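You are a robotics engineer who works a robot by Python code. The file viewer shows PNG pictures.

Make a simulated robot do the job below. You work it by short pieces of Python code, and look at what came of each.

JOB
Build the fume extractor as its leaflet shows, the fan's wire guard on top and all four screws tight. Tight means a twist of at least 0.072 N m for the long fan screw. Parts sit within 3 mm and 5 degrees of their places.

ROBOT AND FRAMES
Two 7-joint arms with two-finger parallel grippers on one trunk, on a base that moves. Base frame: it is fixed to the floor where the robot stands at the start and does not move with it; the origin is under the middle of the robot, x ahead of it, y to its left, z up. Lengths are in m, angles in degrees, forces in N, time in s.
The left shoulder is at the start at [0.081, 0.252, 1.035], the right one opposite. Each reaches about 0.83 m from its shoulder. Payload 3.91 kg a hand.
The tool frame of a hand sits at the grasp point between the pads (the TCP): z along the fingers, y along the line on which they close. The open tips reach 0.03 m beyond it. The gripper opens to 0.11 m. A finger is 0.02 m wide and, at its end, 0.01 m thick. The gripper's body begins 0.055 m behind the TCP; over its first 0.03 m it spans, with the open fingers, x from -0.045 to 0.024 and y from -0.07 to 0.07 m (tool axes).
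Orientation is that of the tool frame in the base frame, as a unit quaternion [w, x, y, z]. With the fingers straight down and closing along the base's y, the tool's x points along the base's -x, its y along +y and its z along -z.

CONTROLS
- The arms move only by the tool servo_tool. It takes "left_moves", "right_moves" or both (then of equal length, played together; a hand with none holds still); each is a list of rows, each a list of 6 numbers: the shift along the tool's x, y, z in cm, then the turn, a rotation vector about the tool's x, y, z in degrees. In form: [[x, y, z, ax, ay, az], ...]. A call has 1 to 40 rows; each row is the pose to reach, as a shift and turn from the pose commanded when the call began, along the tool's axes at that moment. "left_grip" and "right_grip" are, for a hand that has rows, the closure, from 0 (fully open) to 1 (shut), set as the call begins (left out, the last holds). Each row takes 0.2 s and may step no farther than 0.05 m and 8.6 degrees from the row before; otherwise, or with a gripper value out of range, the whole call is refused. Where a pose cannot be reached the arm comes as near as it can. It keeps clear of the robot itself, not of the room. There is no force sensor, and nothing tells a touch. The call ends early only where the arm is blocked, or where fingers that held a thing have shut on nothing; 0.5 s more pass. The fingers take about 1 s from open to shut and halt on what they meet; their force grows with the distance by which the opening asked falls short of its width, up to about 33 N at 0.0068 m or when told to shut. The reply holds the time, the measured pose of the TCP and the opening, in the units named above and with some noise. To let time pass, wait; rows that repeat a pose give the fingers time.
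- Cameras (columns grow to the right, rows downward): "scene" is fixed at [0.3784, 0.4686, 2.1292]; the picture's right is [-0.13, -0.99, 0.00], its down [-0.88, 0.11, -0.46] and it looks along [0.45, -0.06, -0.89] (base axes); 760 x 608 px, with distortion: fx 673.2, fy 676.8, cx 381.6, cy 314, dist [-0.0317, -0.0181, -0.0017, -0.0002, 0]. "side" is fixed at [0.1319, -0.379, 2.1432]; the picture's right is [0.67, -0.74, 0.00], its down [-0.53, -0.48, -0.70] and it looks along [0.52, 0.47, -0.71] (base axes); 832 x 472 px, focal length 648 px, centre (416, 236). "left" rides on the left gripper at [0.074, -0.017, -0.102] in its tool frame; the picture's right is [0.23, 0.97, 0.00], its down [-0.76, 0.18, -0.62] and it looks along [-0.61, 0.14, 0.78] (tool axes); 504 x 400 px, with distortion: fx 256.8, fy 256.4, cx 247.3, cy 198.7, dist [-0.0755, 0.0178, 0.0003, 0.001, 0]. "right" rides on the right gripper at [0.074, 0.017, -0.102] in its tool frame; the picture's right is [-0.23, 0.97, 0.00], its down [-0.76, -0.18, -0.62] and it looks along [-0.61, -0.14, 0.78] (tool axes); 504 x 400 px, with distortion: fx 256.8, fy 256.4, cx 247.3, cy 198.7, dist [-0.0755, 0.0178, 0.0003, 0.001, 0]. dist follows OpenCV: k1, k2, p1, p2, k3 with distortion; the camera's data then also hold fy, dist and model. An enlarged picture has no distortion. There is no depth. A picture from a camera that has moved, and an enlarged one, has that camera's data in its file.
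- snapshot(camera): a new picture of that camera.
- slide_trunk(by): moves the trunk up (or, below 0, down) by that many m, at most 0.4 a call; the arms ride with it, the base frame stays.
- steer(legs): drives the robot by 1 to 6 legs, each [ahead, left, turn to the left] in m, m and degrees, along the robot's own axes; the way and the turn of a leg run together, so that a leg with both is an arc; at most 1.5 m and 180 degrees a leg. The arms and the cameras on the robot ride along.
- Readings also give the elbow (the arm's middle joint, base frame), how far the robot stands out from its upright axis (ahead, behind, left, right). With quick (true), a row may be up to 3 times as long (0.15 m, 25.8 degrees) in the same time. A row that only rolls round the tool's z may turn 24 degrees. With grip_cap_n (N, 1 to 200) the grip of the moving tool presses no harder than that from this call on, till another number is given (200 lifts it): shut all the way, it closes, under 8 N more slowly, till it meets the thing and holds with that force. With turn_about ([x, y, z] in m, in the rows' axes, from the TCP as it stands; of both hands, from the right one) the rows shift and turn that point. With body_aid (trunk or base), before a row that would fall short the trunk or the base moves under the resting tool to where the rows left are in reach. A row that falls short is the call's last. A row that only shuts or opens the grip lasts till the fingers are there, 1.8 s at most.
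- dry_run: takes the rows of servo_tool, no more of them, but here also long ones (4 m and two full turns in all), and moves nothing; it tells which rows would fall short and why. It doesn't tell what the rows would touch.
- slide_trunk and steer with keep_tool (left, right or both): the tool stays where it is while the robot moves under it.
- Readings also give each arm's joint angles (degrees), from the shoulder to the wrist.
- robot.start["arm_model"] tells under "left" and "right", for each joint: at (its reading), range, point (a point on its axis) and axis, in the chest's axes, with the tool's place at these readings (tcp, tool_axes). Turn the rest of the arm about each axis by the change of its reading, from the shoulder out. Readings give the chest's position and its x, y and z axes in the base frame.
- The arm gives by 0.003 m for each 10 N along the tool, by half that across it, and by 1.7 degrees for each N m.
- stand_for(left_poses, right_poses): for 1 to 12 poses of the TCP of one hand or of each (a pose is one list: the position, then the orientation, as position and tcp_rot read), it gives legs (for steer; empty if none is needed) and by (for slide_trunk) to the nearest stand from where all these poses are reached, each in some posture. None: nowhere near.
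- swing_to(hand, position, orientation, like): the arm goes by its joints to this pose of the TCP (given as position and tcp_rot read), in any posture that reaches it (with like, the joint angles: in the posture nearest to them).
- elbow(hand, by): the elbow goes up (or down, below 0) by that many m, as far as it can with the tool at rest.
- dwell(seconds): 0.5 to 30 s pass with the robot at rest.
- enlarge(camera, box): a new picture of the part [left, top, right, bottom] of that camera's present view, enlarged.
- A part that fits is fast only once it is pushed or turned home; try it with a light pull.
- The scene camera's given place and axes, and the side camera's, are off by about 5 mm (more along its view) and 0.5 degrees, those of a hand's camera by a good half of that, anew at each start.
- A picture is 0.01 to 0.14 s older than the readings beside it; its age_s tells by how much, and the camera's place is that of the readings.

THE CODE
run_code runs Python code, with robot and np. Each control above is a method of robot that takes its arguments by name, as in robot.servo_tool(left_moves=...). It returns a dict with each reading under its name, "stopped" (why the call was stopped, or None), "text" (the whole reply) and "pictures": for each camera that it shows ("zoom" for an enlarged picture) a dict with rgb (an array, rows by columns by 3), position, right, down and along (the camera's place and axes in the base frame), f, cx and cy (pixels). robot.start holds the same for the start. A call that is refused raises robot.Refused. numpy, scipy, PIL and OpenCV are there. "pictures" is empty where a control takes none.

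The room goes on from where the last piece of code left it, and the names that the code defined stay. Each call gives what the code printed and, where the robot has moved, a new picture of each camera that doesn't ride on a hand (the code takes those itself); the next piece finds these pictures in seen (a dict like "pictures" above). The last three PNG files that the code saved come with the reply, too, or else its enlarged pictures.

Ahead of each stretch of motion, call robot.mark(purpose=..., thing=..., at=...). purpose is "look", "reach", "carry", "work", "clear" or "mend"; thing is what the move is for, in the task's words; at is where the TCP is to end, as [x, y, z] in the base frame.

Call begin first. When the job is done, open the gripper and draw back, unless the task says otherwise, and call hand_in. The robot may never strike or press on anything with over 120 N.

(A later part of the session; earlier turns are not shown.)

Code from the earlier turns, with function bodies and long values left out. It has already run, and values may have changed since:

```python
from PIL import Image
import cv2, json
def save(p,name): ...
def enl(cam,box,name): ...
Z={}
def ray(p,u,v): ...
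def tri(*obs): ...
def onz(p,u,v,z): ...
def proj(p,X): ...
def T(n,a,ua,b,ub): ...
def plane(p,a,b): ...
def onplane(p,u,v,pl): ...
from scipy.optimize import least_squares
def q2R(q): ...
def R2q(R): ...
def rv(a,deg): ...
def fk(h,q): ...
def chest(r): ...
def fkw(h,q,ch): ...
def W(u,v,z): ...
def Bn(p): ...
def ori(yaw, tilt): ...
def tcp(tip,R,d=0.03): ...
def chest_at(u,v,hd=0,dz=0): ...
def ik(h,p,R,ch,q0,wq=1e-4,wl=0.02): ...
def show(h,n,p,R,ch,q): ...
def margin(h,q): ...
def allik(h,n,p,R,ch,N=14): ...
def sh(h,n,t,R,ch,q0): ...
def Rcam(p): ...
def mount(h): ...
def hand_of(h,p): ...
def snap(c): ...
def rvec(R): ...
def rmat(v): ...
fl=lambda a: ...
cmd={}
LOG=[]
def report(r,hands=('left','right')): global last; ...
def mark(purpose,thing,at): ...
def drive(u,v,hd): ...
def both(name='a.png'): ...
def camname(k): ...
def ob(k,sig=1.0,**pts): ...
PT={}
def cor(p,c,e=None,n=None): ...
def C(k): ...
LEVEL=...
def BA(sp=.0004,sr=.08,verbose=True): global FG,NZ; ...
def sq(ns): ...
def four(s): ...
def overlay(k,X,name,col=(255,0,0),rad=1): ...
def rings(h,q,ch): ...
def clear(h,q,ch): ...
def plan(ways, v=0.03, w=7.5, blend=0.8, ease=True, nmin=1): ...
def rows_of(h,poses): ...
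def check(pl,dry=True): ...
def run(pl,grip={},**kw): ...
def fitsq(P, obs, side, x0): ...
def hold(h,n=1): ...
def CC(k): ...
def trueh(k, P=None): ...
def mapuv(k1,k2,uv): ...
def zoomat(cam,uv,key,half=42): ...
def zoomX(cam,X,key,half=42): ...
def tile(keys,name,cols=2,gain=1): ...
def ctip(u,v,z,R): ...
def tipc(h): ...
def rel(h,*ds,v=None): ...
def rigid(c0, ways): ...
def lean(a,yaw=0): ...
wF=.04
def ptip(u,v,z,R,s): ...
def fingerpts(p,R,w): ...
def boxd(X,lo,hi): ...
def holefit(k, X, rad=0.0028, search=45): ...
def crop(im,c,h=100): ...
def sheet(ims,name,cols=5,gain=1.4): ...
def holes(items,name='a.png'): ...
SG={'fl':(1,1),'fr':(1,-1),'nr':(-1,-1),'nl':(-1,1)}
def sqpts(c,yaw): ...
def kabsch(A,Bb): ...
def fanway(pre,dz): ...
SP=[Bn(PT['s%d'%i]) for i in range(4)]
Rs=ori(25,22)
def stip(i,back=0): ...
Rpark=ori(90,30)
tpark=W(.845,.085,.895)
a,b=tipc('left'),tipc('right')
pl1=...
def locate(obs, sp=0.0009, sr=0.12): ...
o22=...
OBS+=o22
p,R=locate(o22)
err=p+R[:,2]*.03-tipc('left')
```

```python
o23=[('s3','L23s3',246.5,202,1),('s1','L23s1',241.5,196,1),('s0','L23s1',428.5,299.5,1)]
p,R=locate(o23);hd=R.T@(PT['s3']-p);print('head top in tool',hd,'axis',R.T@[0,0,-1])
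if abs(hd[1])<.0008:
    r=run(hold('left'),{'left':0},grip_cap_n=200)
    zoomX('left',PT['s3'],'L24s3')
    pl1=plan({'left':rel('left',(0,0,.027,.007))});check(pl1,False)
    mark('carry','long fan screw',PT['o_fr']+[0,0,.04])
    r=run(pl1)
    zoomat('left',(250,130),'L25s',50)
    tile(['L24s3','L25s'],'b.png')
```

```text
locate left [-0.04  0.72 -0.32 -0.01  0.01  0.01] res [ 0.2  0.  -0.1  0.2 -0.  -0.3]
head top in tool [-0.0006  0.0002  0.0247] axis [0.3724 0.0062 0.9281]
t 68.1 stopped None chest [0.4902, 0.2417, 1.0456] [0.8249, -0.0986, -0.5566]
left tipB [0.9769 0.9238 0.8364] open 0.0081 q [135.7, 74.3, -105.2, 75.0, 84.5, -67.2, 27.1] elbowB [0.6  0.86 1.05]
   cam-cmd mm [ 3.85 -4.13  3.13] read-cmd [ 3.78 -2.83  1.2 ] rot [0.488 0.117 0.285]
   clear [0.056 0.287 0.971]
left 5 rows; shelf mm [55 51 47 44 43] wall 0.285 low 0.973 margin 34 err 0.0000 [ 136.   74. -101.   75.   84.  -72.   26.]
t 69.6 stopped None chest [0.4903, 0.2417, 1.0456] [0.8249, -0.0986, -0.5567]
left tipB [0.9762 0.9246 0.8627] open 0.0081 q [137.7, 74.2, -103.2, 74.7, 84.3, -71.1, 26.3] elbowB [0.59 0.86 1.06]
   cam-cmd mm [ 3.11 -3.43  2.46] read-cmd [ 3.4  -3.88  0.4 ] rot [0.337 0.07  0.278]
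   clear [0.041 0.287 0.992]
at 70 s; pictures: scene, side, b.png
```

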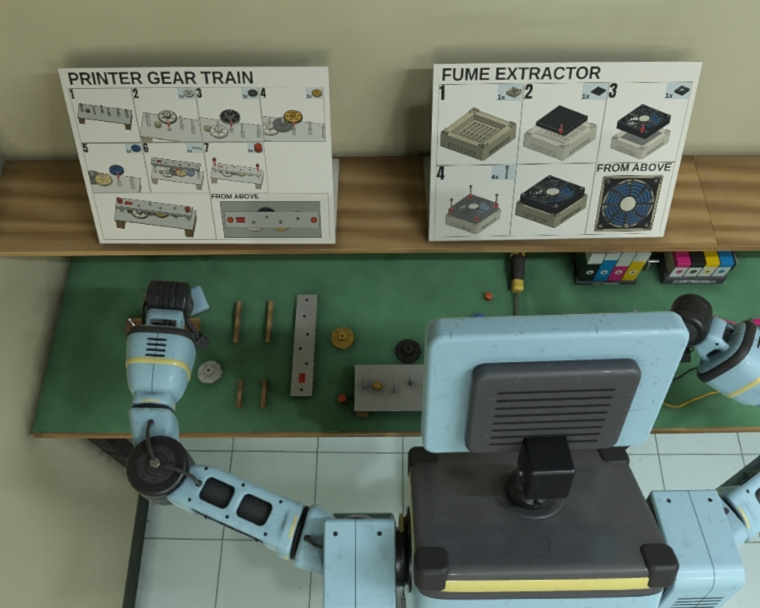

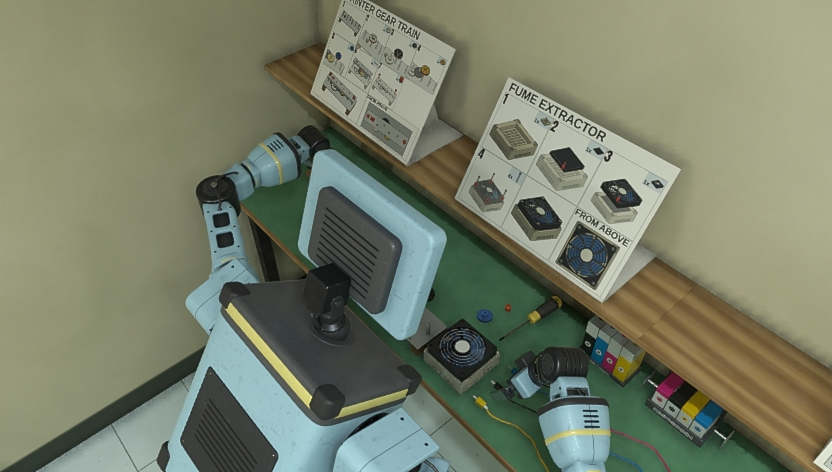

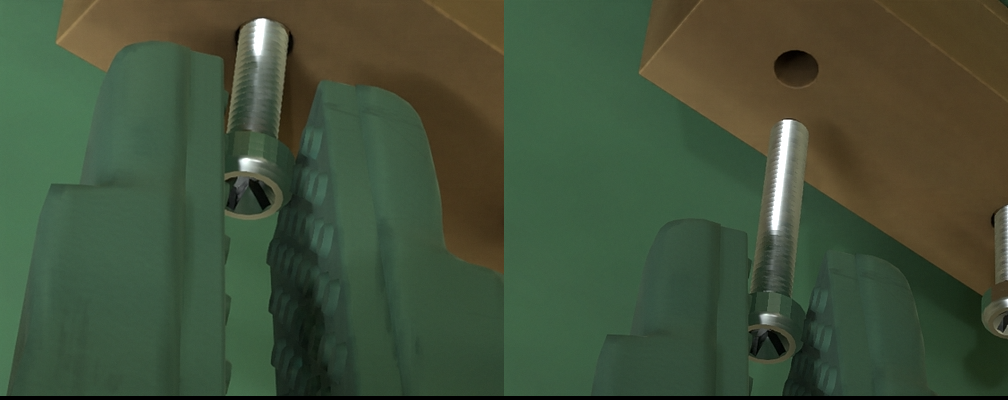

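```python
def toolcam(k):
    h=camname(k);t,M=mount(h);q=dict(Z[k]);q.update(position=t,right=M[:,0],down=M[:,1],along=M[:,2]);return cor(q,h)
ax=np.array([.3724,.0062,.9281]);Pt=toolcam('L25s')
for L in(0,.004,.034,.036,.038,.039,.04): print(L,proj(Pt,hd+ax*L).round(1))
Ri=ori(-30,22)
def itip(n,dz,hd=hd,L=.038): return PT['o_'+n]+[0,0,dz+L]+Ri@(np.array([0,0,.03])-hd)
e0=W(.0003,-.0015,.003)
t=itip('fr',.006)-e0
pl1=plan({'left':[(W(.935,.87,.905),Rs,.03),(W(.915,.60,.95),ori(0,22),.045),(t+W(0,.06,.035),Ri,.045),(t,Ri,.022)]})
check(pl1)
```

```text
0 [262.2 344.5]
0.004 [265. 318.]
0.034 [283.4 140.1]
0.036 [284.5 129.4]
0.038 [285.6 118.9]
0.039 [286.1 113.7]
0.04 [286.6 108.4]
left 21 rows; shelf mm [45 53 63 69 72 75 79 82 86 89 93 95 97 92 87 84 82 81 80 80 80] wall 0.291 low 0.997 margin 24 err 0.0000 [137.   3. -92.  94.  83. -78.  64.]
every row is in reach
at 70 s; pictures: scene, side
```

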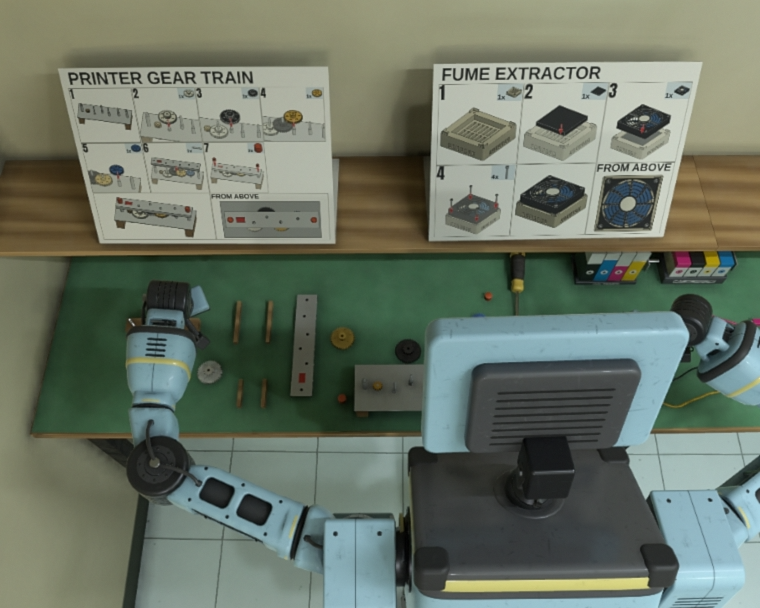

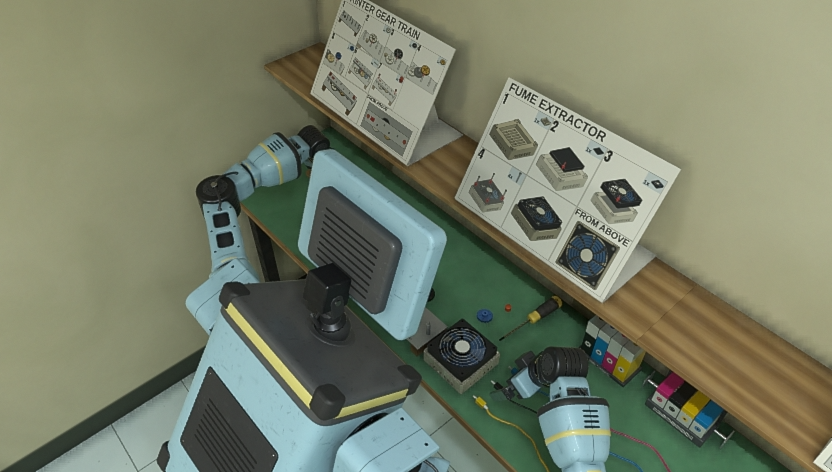

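```python
Z['R25']=snap('right')
o25=holes([(k,'p_'+n,PT['o_'+n]) for k in('R25','d25') for n in SG],'c.png')
r=run(pl1)
o26=holes([('L26','p_'+n,PT['o_'+n]) for n in SG])
zoomX('right',PT['o_fr']+[0,0,.015],'R26s');zoomat('left',(250,125),'L26s',50);zoomX('side',PT['o_fr']+[0,0,.015],'d26s',30)
tile(['L26s','R26s'],'b.png',gain=1.4)
```

```text
R25 p_fl [300.  150.2] 1.16 1.08
R25 p_fr [246.7 196. ] 1.14 0.94
R25 p_nr [243.1 191.7] 1.29 0.94
R25 p_nl [243.7 195.5] 1.27 0.92
d25 p_fl [419.8 237.9] 1.18 0.94
d25 p_fr [414.3 234. ] 1.19 0.94
d25 p_nr [418.  239.8] 1.26 0.94
d25 p_nl [416.2 237.2] 1.23 0.94
t 74.2 stopped None chest [0.4906, 0.2432, 1.0468] [0.8257, -0.0987, -0.5555]
left tipB [0.897  0.1821 0.906 ] open 0.0081 q [140.4, 2.0, -95.4, 93.8, 86.5, -73.8, 64.0] elbowB [0.8  0.53 1.13]
   cam-cmd mm [ 2.07 -3.    4.13] read-cmd [-0.6  -2.96  1.87] rot [ 0.026 -0.154  0.217]
   clear [0.081 0.657 1.045]
L26 p_fl [237.5 226.6] 1.24 0.94
L26 p_fr [246.5 223.9] 1.4 0.94
L26 p_nr [ 248.4 -846. ] 0.07 1.02
L26 p_nl [ 1141.2 -2354.8] 0.0 0.96
at 74 s; pictures: scene, side, c.png, a.png, b.png
```

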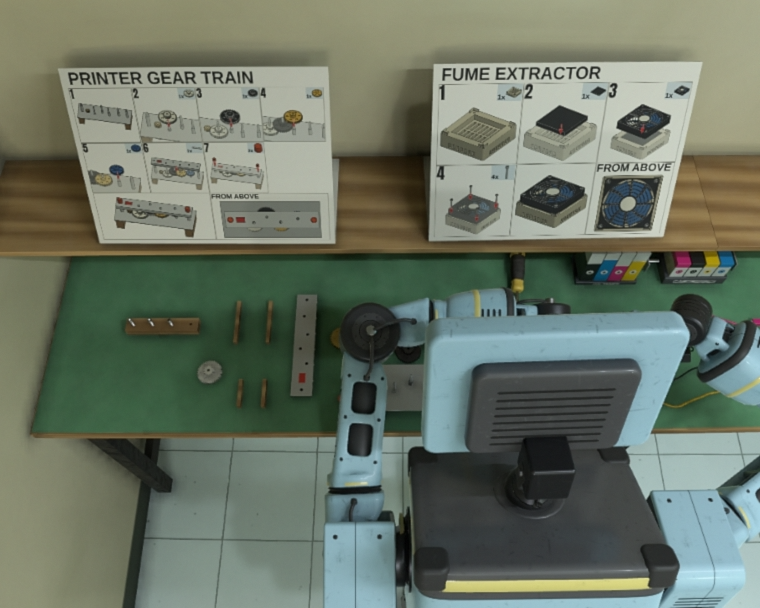

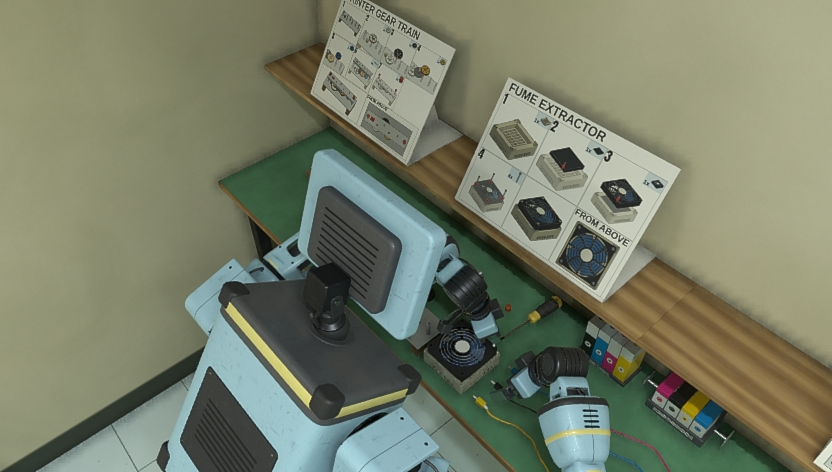

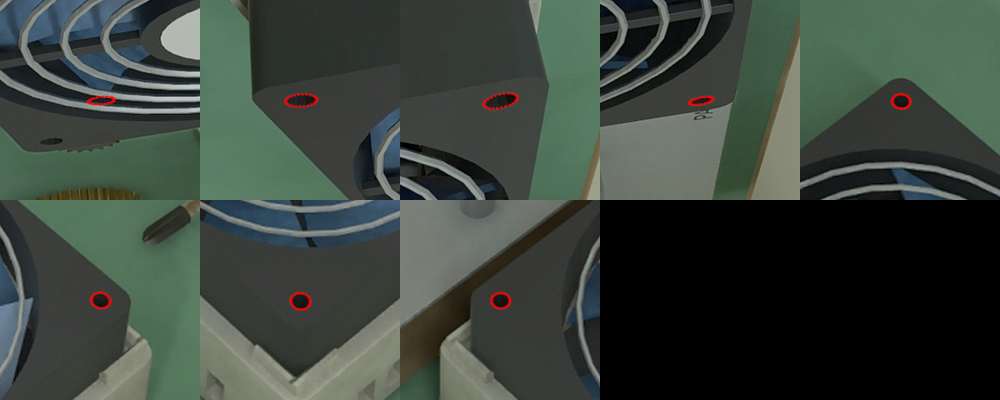

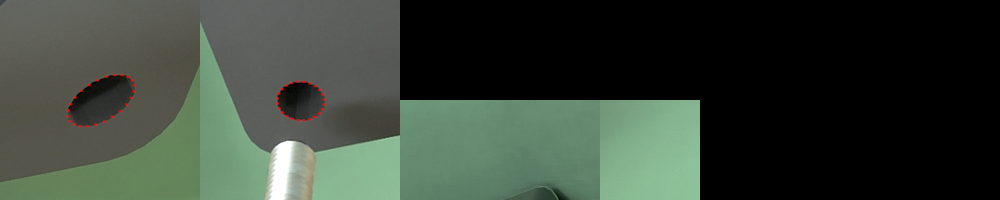

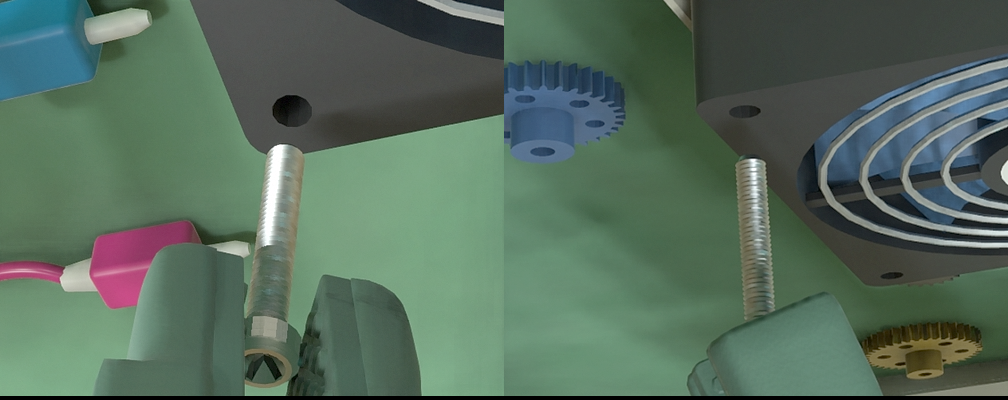

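```python
from scipy.ndimage import map_coordinates as mapc
c,s_,sc_,im=holefit('R25p_fl',PT['o_fl'],search=15);o25[0]=('p_fl','R25p_fl',c[0],c[1],1.)
OBS+=[(n,k,u,v,.5) for n,k,u,v,s in o25+o26[:2]];LEVEL.append(four('p_'))
ob('R26s',1,bg=(38.5,151.5),p_fr=(240.5,111.5),p_fl=(387.5,275))
BA(.0008,.15,False);print(sq(four('p_')),sq(four('h_')))
def shank(k,tip,up,s0=.003,s1=.022,rad=.00245,search=22):
    P=CC(k);g=cv2.GaussianBlur(Z[k]['rgb'].astype(float),(0,0),.9)
    S=np.linspace(s0,s1,40);X=tip+S[:,None]*up;c=proj(P,X);d=c[-1]-c[0];d/=np.linalg.norm(d);n=np.array([d[1],-d[0]])
    side=np.cross(up,tip-P['position']);side/=np.linalg.norm(side);w=np.abs((proj(P,X+side*rad)-c)@n)
    T=np.arange(-70,70.01,.25);pts=c[:,None]+T[None,:,None]*n
    I=np.stack([mapc(g[...,j],[pts[...,1],pts[...,0]],order=1,mode='nearest') for j in range(3)],-1)
    G=np.sqrt(np.linalg.norm(np.roll(I,-4,1)-np.roll(I,4,1),axis=2));best=(-1,)
    f=np.linspace(0,1,40);ii=np.arange(40)[None,:];A=np.arange(-search,search+.01,.25)[:,None]
    for sc in(.94,.97,1,1.03,1.06):
        for b in np.arange(-10,10.01,.25):
            o=A+b*f[None,:];v=(G[ii,np.round((o+w*sc+70)*4).astype(int)]+G[ii,np.round((o-w*sc+70)*4).astype(int)]).mean(1)
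            if v.max()>best[0]: best=(v.max(),A[v.argmax(),0],b,sc)
    _,a,b,sc=best;im=Z[k]['rgb'].copy();cc=c+(a+b*f)[:,None]*n
    for s in(-1,1):
        for q in (cc+s*sc*w[:,None]*n)[::3]: cv2.circle(im,tuple(int(x*16) for x in q),12,(255,0,0),-1,cv2.LINE_AA,4)
    return plane(P,cc[0],cc[-1]),im,sc
def screwaxis(kl,kr,n,dz):
    H=PT['p_'+n];up=np.array([0,0,1.])
    (o1,n1),i1,s1=shank(kl,H+up*dz,up);(o2,n2),i2,s2=shank(kr,H+up*dz,up)
    d=np.cross(n1,n2);d/=np.linalg.norm(d)*np.sign(d[2])
    X=np.linalg.solve(np.array([n1,n2,up]),[n1@o1,n2@o2,H[2]+dz])
    tile([i1,i2],'b.png',gain=1.3);print('tip offset mm',(Bn(X-H)*1e3).round(2),'lean deg',np.degrees(Bn(d))[:2].round(2),s1,s2);return X,d
X,d=screwaxis('L26s','R26s','fr',.007)
for z in(.005,.006,.007,.008,.009): print(z,proj(CC('R26s'),X+d*(z-.007)))
p,R=trueh('L26s');print('head',Bn(p+R@hd-PT['p_fr']),np.degrees(Bn(-R@ax)),'err',Bn(p+R[:,2]*.03-tipc('left')))
Image.fromarray(cv2.resize(Z['R26s']['rgb'][90:210,180:320],None,fx=6,fy=6,interpolation=cv2.INTER_CUBIC)).save('a.png')
```

```text
resid ('bq2', 'R19h_nr') [-2.3  0.4]
scene [-1.04  0.86  2.45] [ 0.22 -0.14  0.02]
side [ 2.32 -1.73 -1.18] [ 0.05 -0.15  0.29]
left [-2.61  2.96  1.56] [-0.08 -0.11  0.1 ]
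right [ 2.84 -2.14 -0.21] [-0.03 -0.07 -0.26]
finger [0.0097 0.056  0.0302 0.0001] cost 36.5 259
noise rms [0.487  0.4693 0.453  0.0368 0.0481 0.0518]
(array([0.8418, 0.2362, 0.8655]), np.float64(0.535249392241645), np.float64(0.10485821612853435), np.float64(0.10495993503926837)) (array([0.8418, 0.2363, 0.8408]), np.float64(0.5410927506193878), np.float64(0.1049072113951047), np.float64(0.10502129854315141))
tip offset mm [-0.36  0.19  7.  ] lean deg [-0.44 -0.73] 0.94 1
0.005 [244.535  138.6734]
0.006 [244.8695 144.1311]
0.007 [245.2049 149.605 ]
0.008 [245.5414 155.0954]
0.009 [245.8789 160.6021]
head [-0.0003 -0.0005  0.0444] [-0.3111 -0.2085 57.2971] err [ 0.0008 -0.0022  0.003 ]
at 74 s; pictures: b.png, a.png
```

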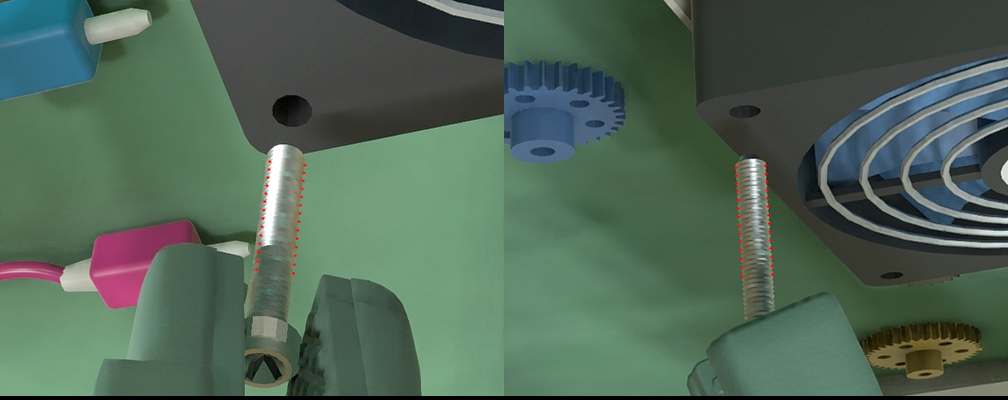

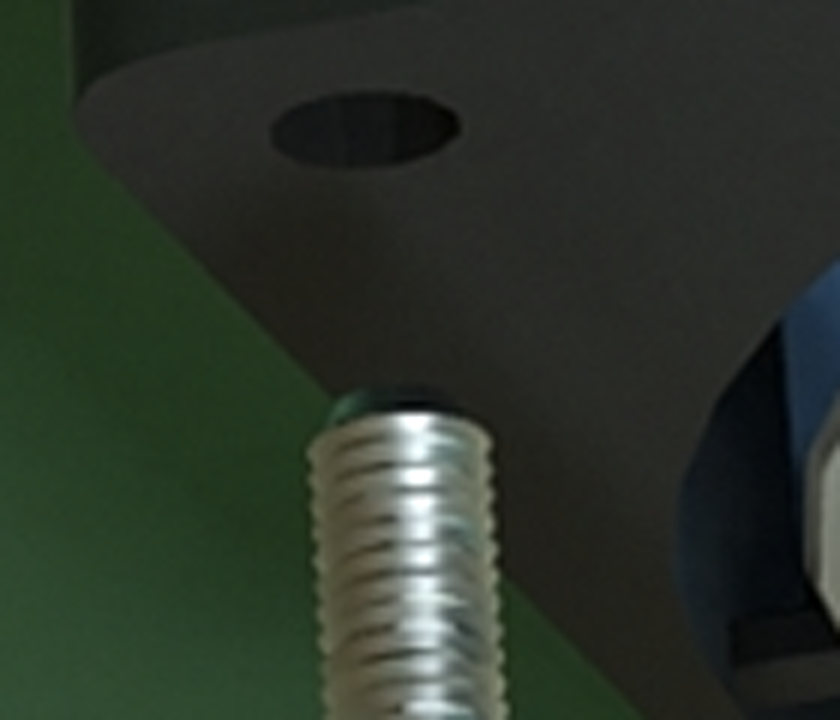

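```python
r=run(plan({'left':rel('left',(.0003,0,-.0135,.004))}))
zoomX('right',PT['o_fr']+[0,0,.015],'R27s');zoomat('left',(250,125),'L27s',50)
tile(['L27s','R27s'],'b.png',gain=1.4)
```

```text
t 75.5 stopped None chest [0.4906, 0.2431, 1.0468] [0.8257, -0.0987, -0.5555]
left tipB [0.8967 0.1811 0.8931] open 0.0081 q [139.3, 1.8, -96.2, 94.2, 85.1, -73.1, 64.8] elbowB [0.8  0.53 1.12]
   cam-cmd mm [ 1.48 -3.96  4.75] read-cmd [ 0.88 -3.55  2.77] rot [ 0.025 -0.166  0.228]
   clear [0.081 0.658 1.034]
at 76 s; pictures: scene, side, b.png
```

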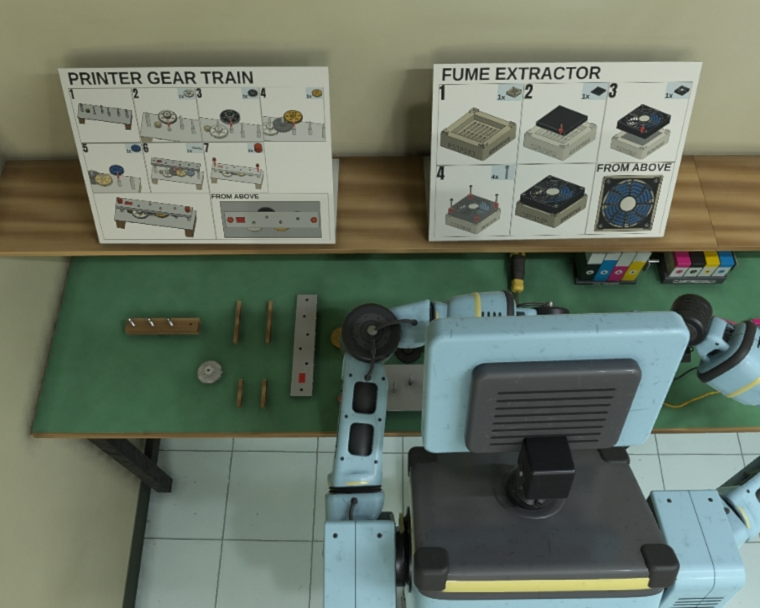

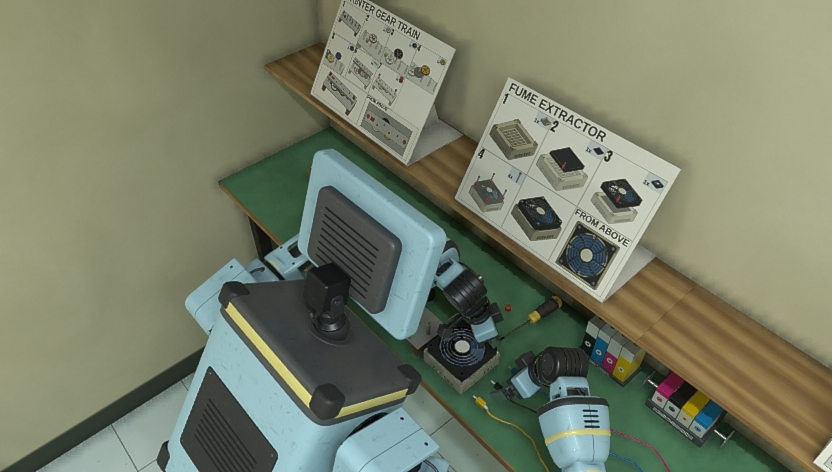

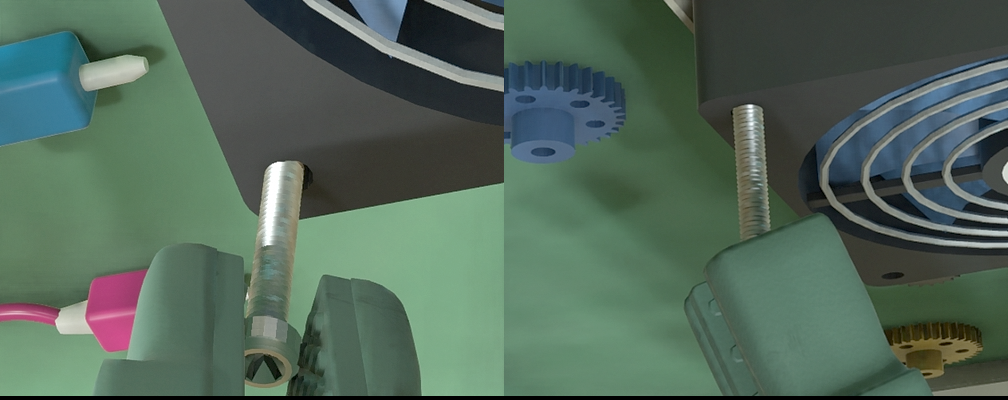

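```python
o=holes([('L27','p_fl',PT['p_fl'])]);o.append(('p_fr','L27s',292.5,176.5,1))
p,R=locate(o);print('head',Bn(p+R@hd-PT['p_fr']),np.degrees(Bn(-R@ax)),'err',Bn(p+R[:,2]*.03-tipc('left')))
locate([('bg','R27s',39,152,.5),('p_fl','R27s',389,275.5,.5)])
X,d=screwaxis('L27s','R27s','fr',.0)
```

```text
L27 p_fl [234.1 223.2] 1.23 0.94
locate left [-1.12  0.89 -0.77 -0.01  0.07  0.09] res [-0.  -0.3  0.1  0.3]
head [-0.0005 -0.0013  0.0318] [-0.3994 -0.1869 57.2967] err [ 0.0003 -0.0031  0.0039]
locate right [ 0.19  0.52 -0.06  0.03 -0.06  0.04] res [ 0.2  0.4 -0.2 -0.3]
tip offset mm [-0.52 -1.04  0.  ] lean deg [-0.57 -1.11] 1.03 1.03
at 76 s; pictures: a.png, b.png
```

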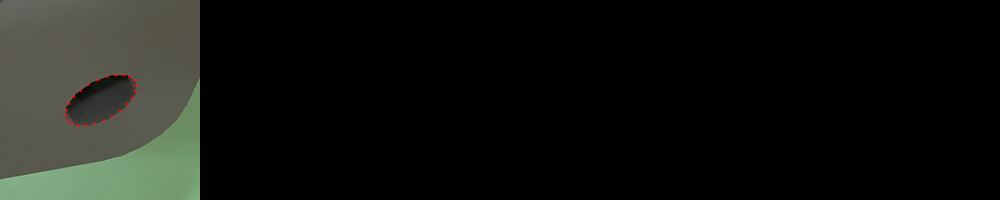

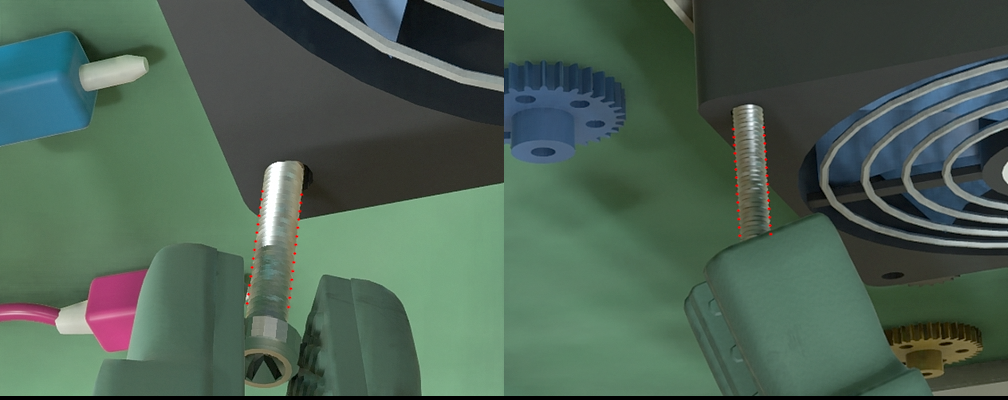

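```python
r=run(plan({'left':rel('left',(.0005,.0012,-.002,.003),(.0007,.0015,-.0205,.005))}))
zoomX('right',PT['o_fr']+[0,0,.015],'R28s');zoomat('left',(250,135),'L28s',50)
tile(['L28s','R28s'],'b.png',gain=1.4)
```

```text
t 77.0 stopped None chest [0.4911, 0.243, 1.0487] [0.826, -0.0987, -0.555]
left tipB [0.8954 0.1836 0.8704] open 0.0081 q [138.4, 1.8, -99.1, 95.0, 83.7, -70.3, 66.0] elbowB [0.8  0.53 1.12]
   cam-cmd mm [-0.58 -2.97  2.51] read-cmd [-1.37 -2.11  1.07] rot [ 0.034 -0.144  0.285]
   clear [0.081 0.655 1.018]
at 77 s; pictures: scene, side, b.png
```

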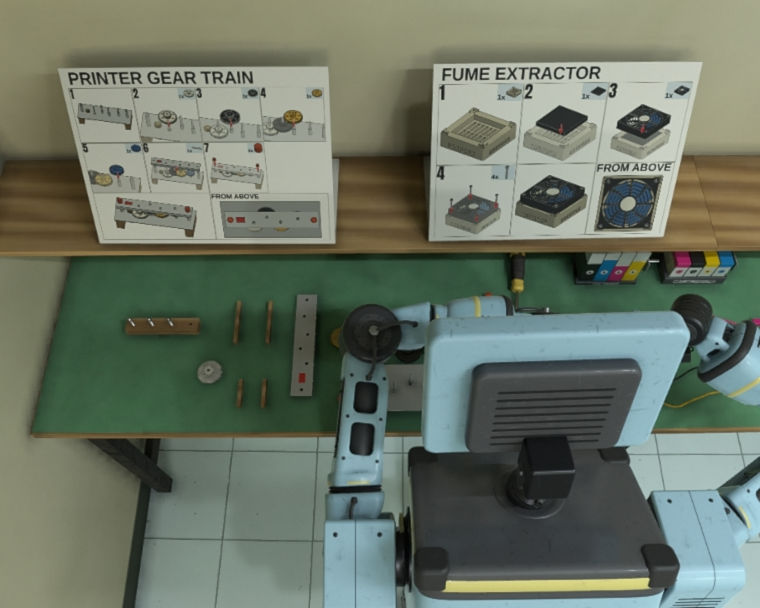

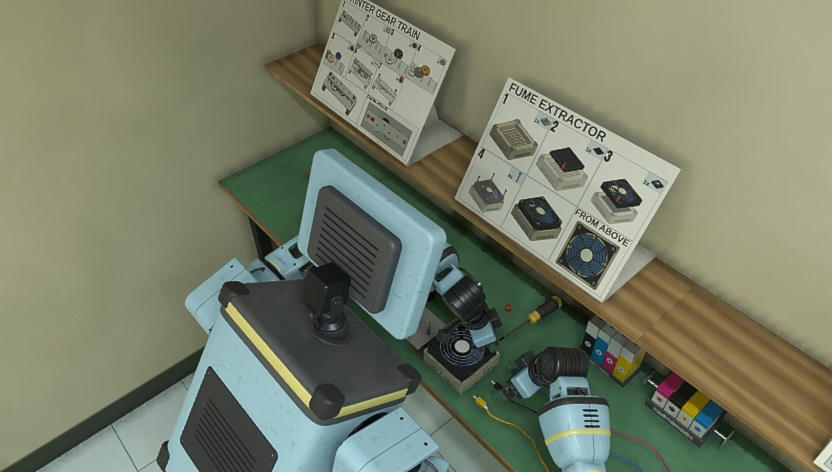

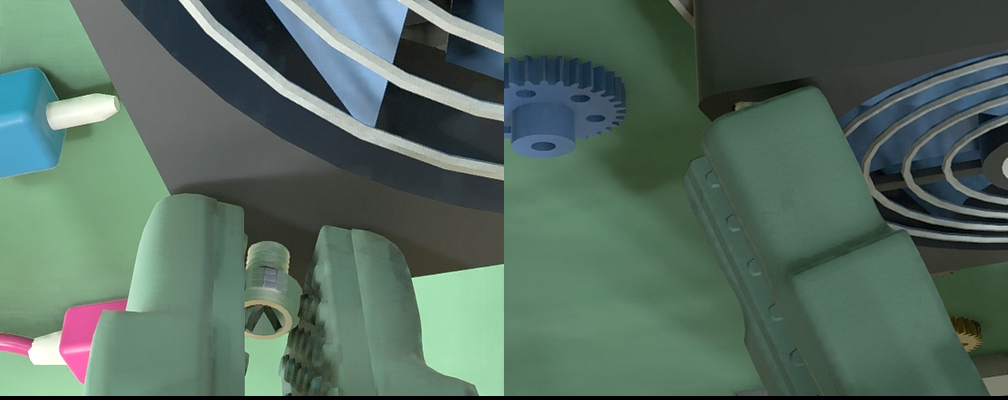

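```python
eS=W(.0038,-.0035,.0028)
def fetch(i,tag):
    mark('clear','long fan screw',cmd['left'][0]+[0,0,.05])
    run(hold('left'),{'left':.024})
    zoomat('left',(250,135),'L%sa'%tag,50)
    a=tipc('left');ab=Bn(a)
    pl1=plan({'left':[(a+W(0,.002,.03),cmd['left'][1],.018),(W(max(ab[0],.84),ab[1]+.09,.925),ori(-22,22),.04),(W(.905,.62,.93),ori(0,22),.048),(W(.93,SP[i][1]-.04,.885),Rs,.045),(stip(i,.018)-eS,Rs,.022)]})
    check(pl1,False)
    mark('reach','long fan screw',tcp(stip(i),Rs));r=run(pl1)
    zoomX('left',PT['s%d'%i],'L%sb'%tag)
    zoomX('left',PT['s3']-[0,0,.021],'L%sc'%tag)
fetch(2,'29')
zoomX('right',PT['o_fr']+[0,0,.005],'R29s')
tile(['L29a','R29s','L29b','L29c'],'b.png',gain=1.3)
```

```text
t 77.6 stopped None chest [0.491, 0.243, 1.0487] [0.826, -0.0987, -0.5549]
left tipB [0.8954 0.1835 0.8704] open 0.0237 q [138.4, 1.8, -99.1, 95.0, 83.7, -70.3, 66.0] elbowB [0.8  0.53 1.12]
   cam-cmd mm [-0.55 -3.07  2.54] read-cmd [-1.36 -2.21  1.17] rot [ 0.03  -0.157  0.282]
   clear [0.081 0.655 1.018]
left 23 rows; shelf mm [ 80  80  81  84  88  91  96 102 103 102 100  97  94  91  87  84  82  79  77  71  64  57  55] wall 0.256 low 0.985 margin 18 err 0.0000 [ 139.   74. -108.   68.   88.  -67.   19.]
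t 82.7 stopped None chest [0.4908, 0.2422, 1.0471] [0.8255, -0.0986, -0.5557]
left tipB [0.9709 0.9631 0.8514] open 0.0237 q [138.3, 74.1, -106.9, 67.3, 88.3, -67.8, 18.7] elbowB [0.6  0.86 1.06]
   cam-cmd mm [ 3.96 -3.78  2.01] read-cmd [ 2.31 -2.62  0.55] rot [0.478 0.091 0.093]
   clear [0.053 0.257 0.985]
at 83 s; pictures: scene, side, b.png
```

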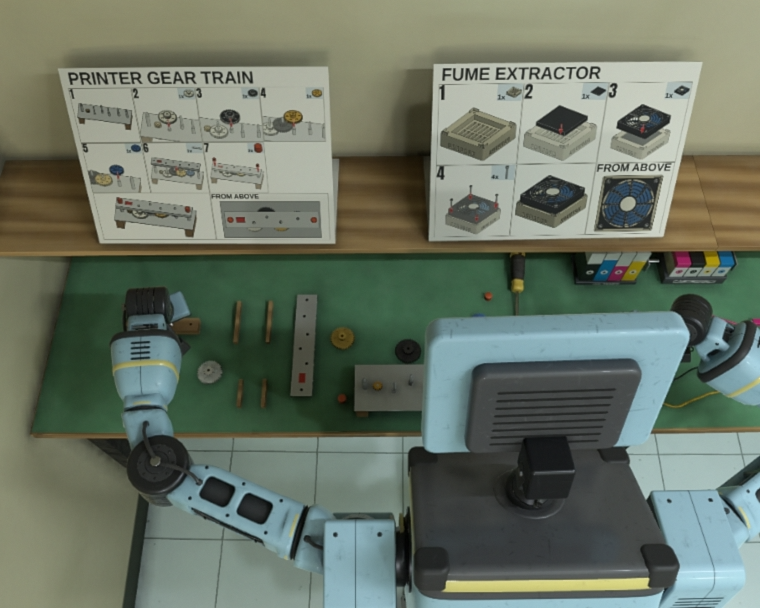

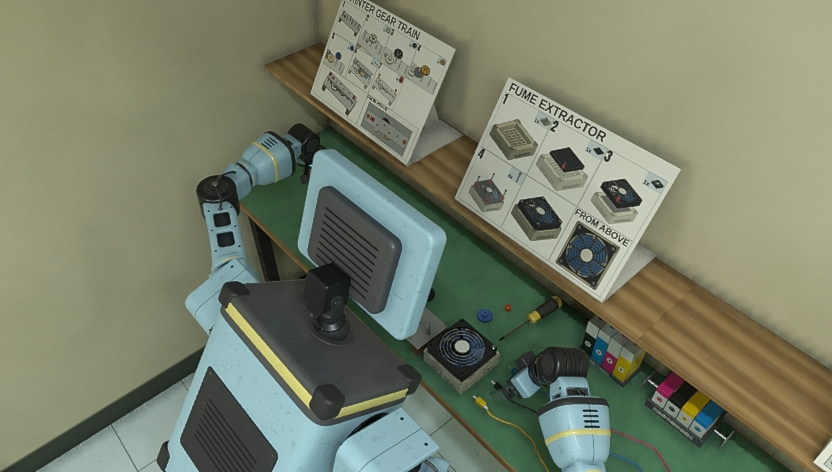

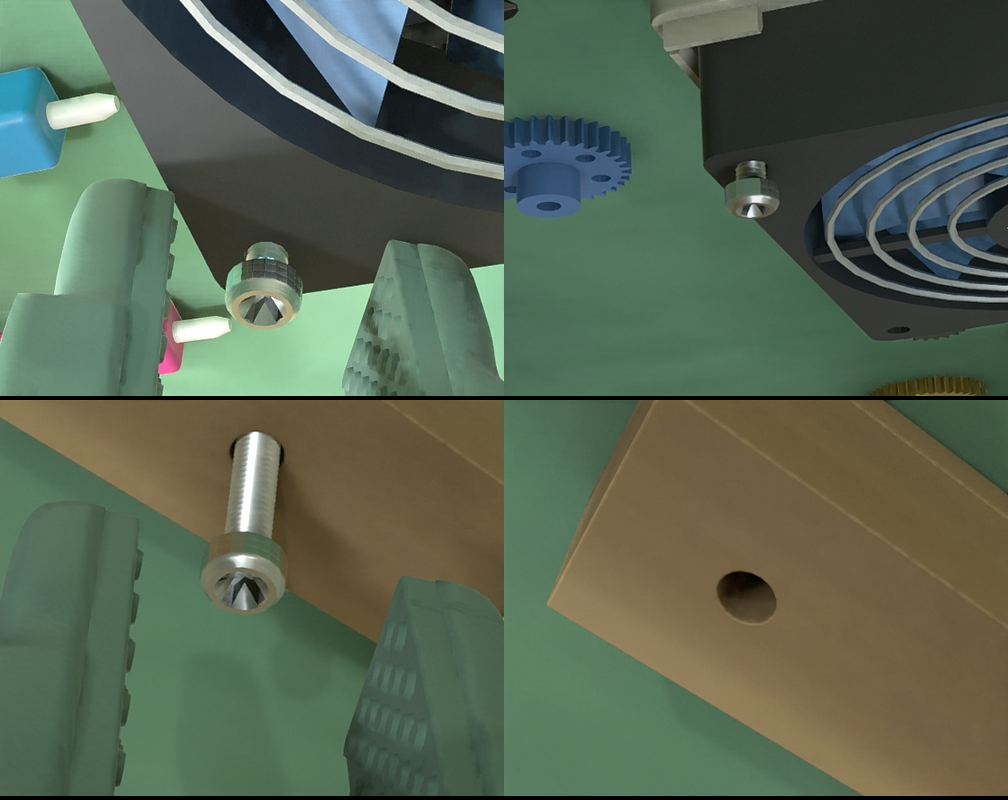

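```python
def pick(i,obs,tag):
    p,R=locate(obs);err=p+R[:,2]*.03-tipc('left');print('err',Bn(err)*1e3)
    run(plan({'left':[(stip(i)-err+[0,0,.0005],Rs,.007)]}))
    zoomat('left',(250,140),'L%sa'%tag,42)
    r=run(hold('left'),{'left':0})
    assert .007<r['left_opening']<.0095
def carry(i,n,e,tag,yaw=-30):
    global Ri
    Ri=ori(yaw,22);t=itip(n,.004)-e;a=tipc('left');tb=Bn(t)
    pl1=plan({'left':[(a+W(0,0,.027),Rs,.008),(a+W(-.038,-.05,.07),Rs,.028),(W(.915 if tb[0]>.85 else .90,.60,.955),ori(0,22),.045),(t+W(.0 if tb[0]>.85 else .015,.045,.045),Ri,.045),(t,Ri,.022)]})
    check(pl1,False)
    mark('carry','long fan screw',tcp(itip(n,-.027),Ri));r=run(pl1)
    look(n,tag)
def look(n,tag,dz=.006):
    P=cor(snap('left'),'left');vis=[m for m in SG if m not in filled and (np.abs(proj(P,PT['p_'+m])-[252,110])<[240,100]).all() and (PT['p_'+m]-P['position'])@P['along']>.03]
    o=holes([('L'+tag,'p_'+m,PT['p_'+m]) for m in vis]);p,R=locate(o);print('err',Bn(p+R[:,2]*.03-tipc('left')),'tip above',(p+R[:,2]*.03-PT['p_'+n])[2])
    o=[]
    for m in SG:
        if m not in filled:
            k='R'+tag+m;zoomX('right',PT['p_'+m],k);c,*_=holefit(k,PT['p_'+m],search=16);o.append(('p_'+m,k,c[0],c[1],.5))
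    locate(o)
    zoomX('right',PT['p_'+n]+[0,0,.012],'R%ss'%tag);zoomat('left',(250,125),'L%ss'%tag,50)
    global X,d
    X,d=screwaxis('L%ss'%tag,'R%ss'%tag,n,dz)
filled=['fr']
pick(2,[('s2','L29b',244,190.5,1),('blk_fr','L29c',43,204,1)],'30')
carry(2,'nr',W(.0003,-.0025,.003),'30')
```

```text
locate left [ 0.25  1.    0.08  0.09  0.01 -0.01] res [-0.3  0.4  0.4 -0.3]
err [ 4.1426 -2.8717  2.1397]
t 83.9 stopped None chest [0.4908, 0.2422, 1.0471] [0.8255, -0.0987, -0.5557]
left tipB [0.9777 0.9657 0.8359] open 0.0237 q [135.8, 72.9, -106.9, 65.2, 89.2, -65.4, 18.0] elbowB [0.6  0.86 1.06]
   cam-cmd mm [ 4.91 -3.42  1.97] read-cmd [ 2.58 -3.12  0.58] rot [ 0.575 -0.039  0.194]
   clear [0.058 0.256 0.972]
t 84.4 stopped None chest [0.4909, 0.2422, 1.0471] [0.8255, -0.0987, -0.5558]
left tipB [0.977  0.9657 0.8355] open 0.0075 q [135.8, 72.9, -107.0, 65.5, 88.8, -65.3, 18.4] elbowB [0.6  0.86 1.05]
   cam-cmd mm [ 4.2  -3.58  1.57] read-cmd [ 2.69 -3.2   0.38] rot [ 0.235 -0.097  0.241]
   clear [0.059 0.257 0.972]
left 26 rows; shelf mm [ 57  52  47  45  52  64  72  76  80  84  88  93  98 105 115 127 133 134 135 137 127 120 118 116 115 115] wall 0.255 low 0.975 margin 17 err 0.0000 [140.   1. -91. 111.  83. -80.  83.]
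t 90.0 stopped None chest [0.4909, 0.2422, 1.0467] [0.8253, -0.0986, -0.5561]
left tipB [0.7894 0.1825 0.9051] open 0.0075 q [144.4, 0.4, -93.4, 111.3, 85.9, -76.1, 83.2] elbowB [0.79 0.52 1.15]
   cam-cmd mm [-1.15 -2.53  4.98] read-cmd [-1.43 -1.33  2.01] rot [ 0.251 -0.145  0.17 ]
   clear [0.119 0.669 1.051]
L30 p_fl [249.6 207.3] 1.25 0.96
L30 p_nr [247.6 206.3] 1.54 0.96
L30 p_nl [254.5 206. ] 1.42 0.96
locate left [ 0.9  -0.07 -1.6  -0.01  0.02  0.  ] res [ 0.  -0.   0.4 -0.1 -0.3 -0. ]
err [-0.0003 -0.0027  0.0034] tip above 0.037960813238591684
locate right [-0.62 -0.66  0.52  0.02  0.01 -0.04] res [-0.4  0.1  0.3 -0.   0.  -0. ]
tip offset mm [-0.74  0.68  6.  ] lean deg [-0.31 -0.54] 0.94 1
at 90 s; pictures: scene, side, a.png, b.png
```

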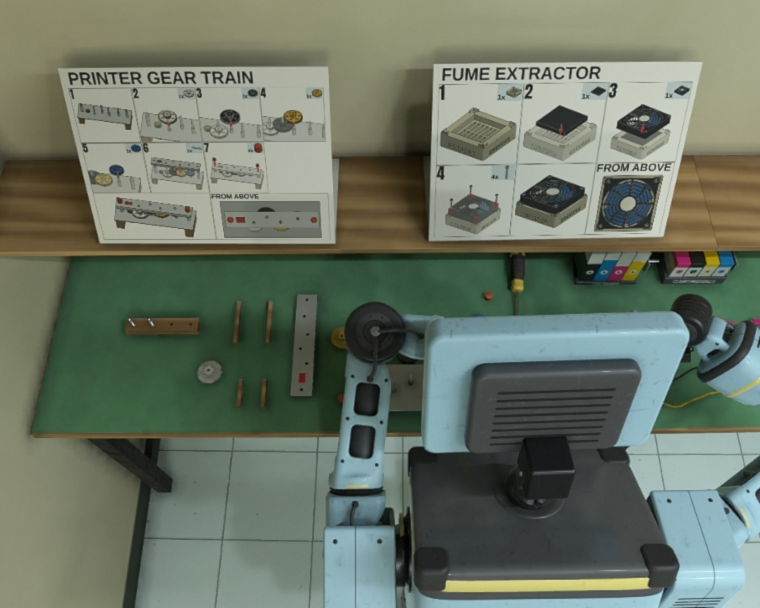

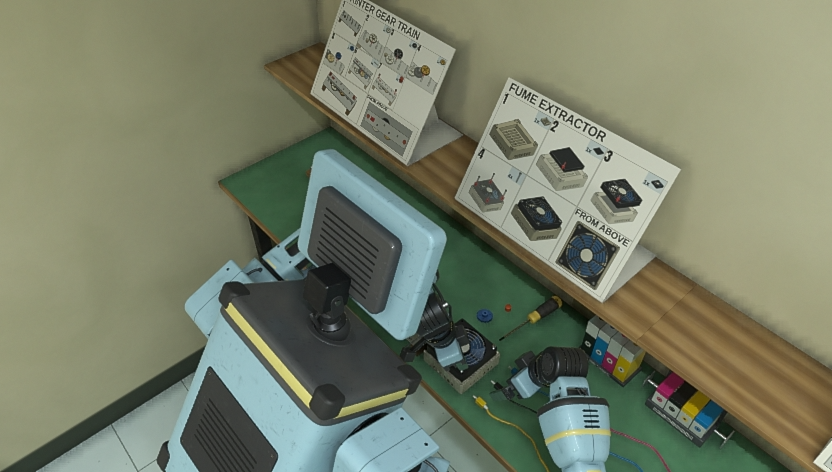

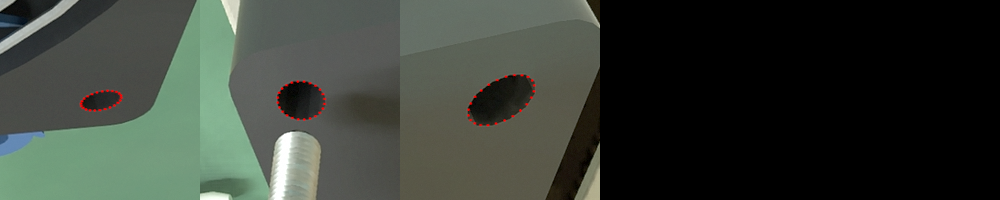

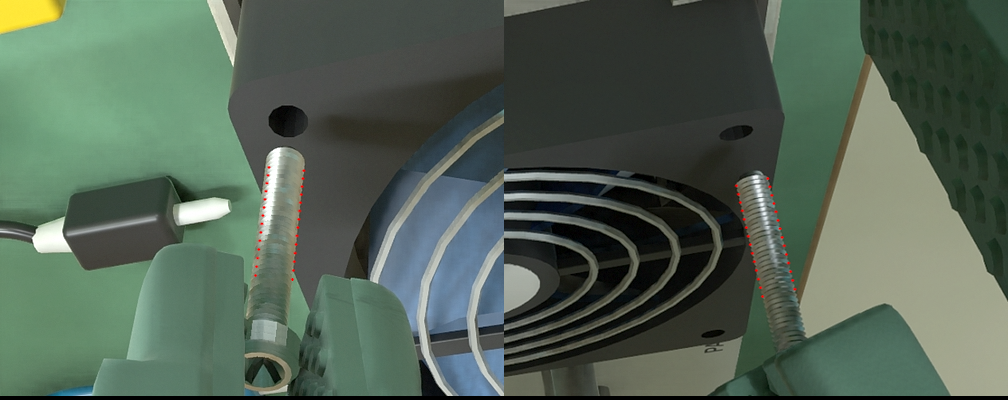

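```python
r=run(plan({'left':rel('left',(.001,-.0002,-.003,.003),(.001,-.0002,-.012,.004))}))
filled=['fr','nr'];look('nr','31',0)
```

```text
t 91.4 stopped None chest [0.4909, 0.2422, 1.0467] [0.8253, -0.0987, -0.5561]
left tipB [0.7922 0.1823 0.8908] open 0.0075 q [143.2, 0.3, -94.7, 111.6, 84.2, -75.3, 83.8] elbowB [0.79 0.52 1.14]
   cam-cmd mm [ 0.64 -2.56  2.71] read-cmd [-0.32 -2.79  1.81] rot [ 0.306 -0.169  0.214]
   clear [0.117 0.668 1.04 ]
L31 p_fl [240.6 203.5] 1.25 0.94
L31 p_nl [243.3 208.3] 1.4 0.96
locate left [-0.2   0.44 -0.2   0.01  0.02  0.04] res [ 0.1 -0.  -0.  -0. ]
err [ 0.0004 -0.0022  0.0025] tip above 0.025087440323929955
locate right [-0.32 -0.8  -0.18 -0.11 -0.55  0.19] res [ 0.   2.6 -0.  -2.6]
tip offset mm [1.27 0.43 0.  ] lean deg [-0.97 -0.36] 1.03 1.03
at 91 s; pictures: scene, side, a.png, b.png
```

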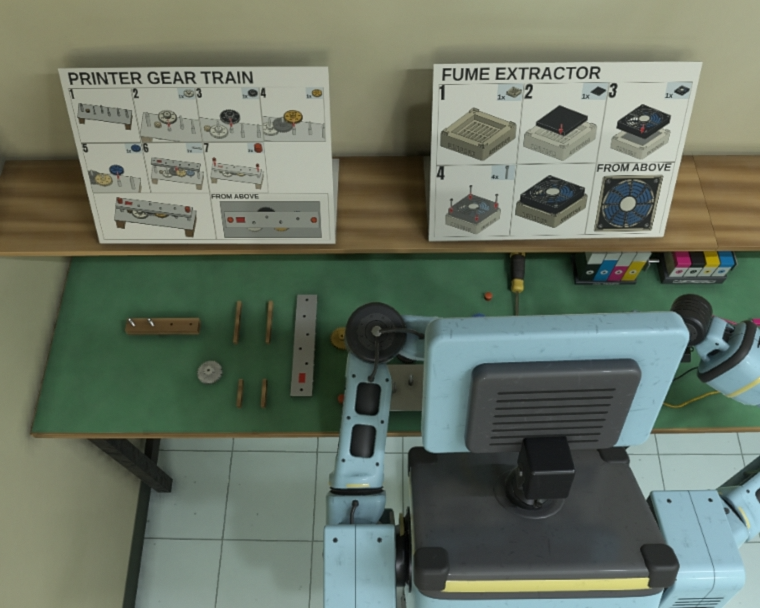

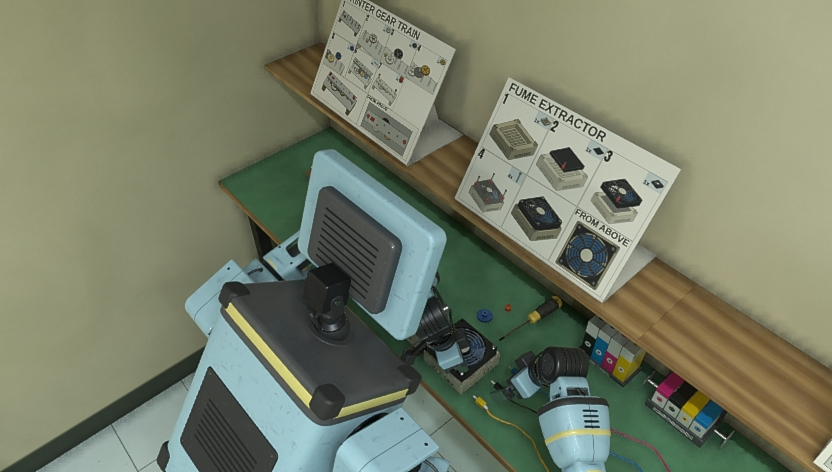

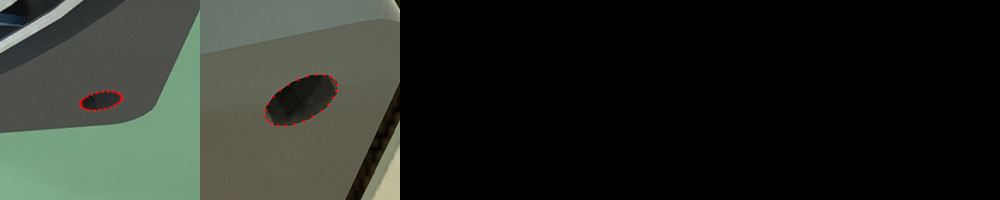

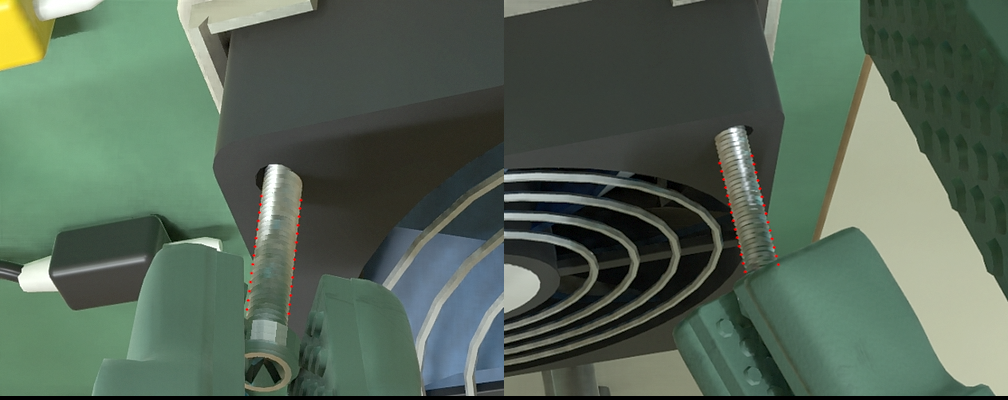

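```python
r=run(plan({'left':rel('left',(-.0007,-.0005,-.003,.003),(-.0007,-.0005,-.019,.005))}))
if r['stopped'] is None and (LOG[-1][2]-cmd['left'][0])[2]<.0065:
    fetch(1,'32')
    zoomX('right',PT['o_nr']+[0,0,.005],'R32s')
    tile(['L32a','R32s','L32b','L32c'],'b.png',gain=1.3)
```

```text
t 93.0 stopped None chest [0.4909, 0.2422, 1.0467] [0.8253, -0.0987, -0.5561]
left tipB [0.7919 0.1807 0.8723] open 0.0075 q [141.4, -0.3, -96.5, 112.0, 81.6, -74.4, 85.2] elbowB [0.79 0.52 1.13]
   cam-cmd mm [ 1.03 -3.66  3.22] read-cmd [-0.58 -1.8   0.71] rot [ 0.243 -0.062  0.15 ]
   clear [0.115 0.67  1.023]
t 93.6 stopped None chest [0.4909, 0.2422, 1.0467] [0.8252, -0.0987, -0.5561]
left tipB [0.792  0.1808 0.8722] open 0.0239 q [141.4, -0.3, -96.5, 112.1, 81.6, -74.4, 85.2] elbowB [0.79 0.52 1.13]
   cam-cmd mm [ 1.12 -3.56  3.12] read-cmd [-0.49 -1.69  0.61] rot [ 0.25  -0.065  0.145]
   clear [0.115 0.67  1.023]
left 24 rows; shelf mm [115 116 117 120 126 126 125 126 127 120 111 102  96  92  89  87  85  83  82  79  69  60  52  50] wall 0.224 low 0.984 margin 17 err 0.0000 [ 136.   72. -106.   55.   92.  -67.    9.]
t 98.9 stopped None chest [0.4909, 0.2421, 1.0467] [0.8253, -0.0986, -0.5561]
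left tipB [0.9703 1.0057 0.8523] open 0.0239 q [135.4, 71.4, -104.4, 55.3, 91.8, -67.5, 8.6] elbowB [0.61 0.86 1.06]
   cam-cmd mm [ 3.4  -3.22  2.82] read-cmd [ 2.84 -2.41  1.34] rot [ 0.301 -0.087  0.51 ]
   clear [0.047 0.226 0.984]
at 99 s; pictures: scene, side, b.png
```

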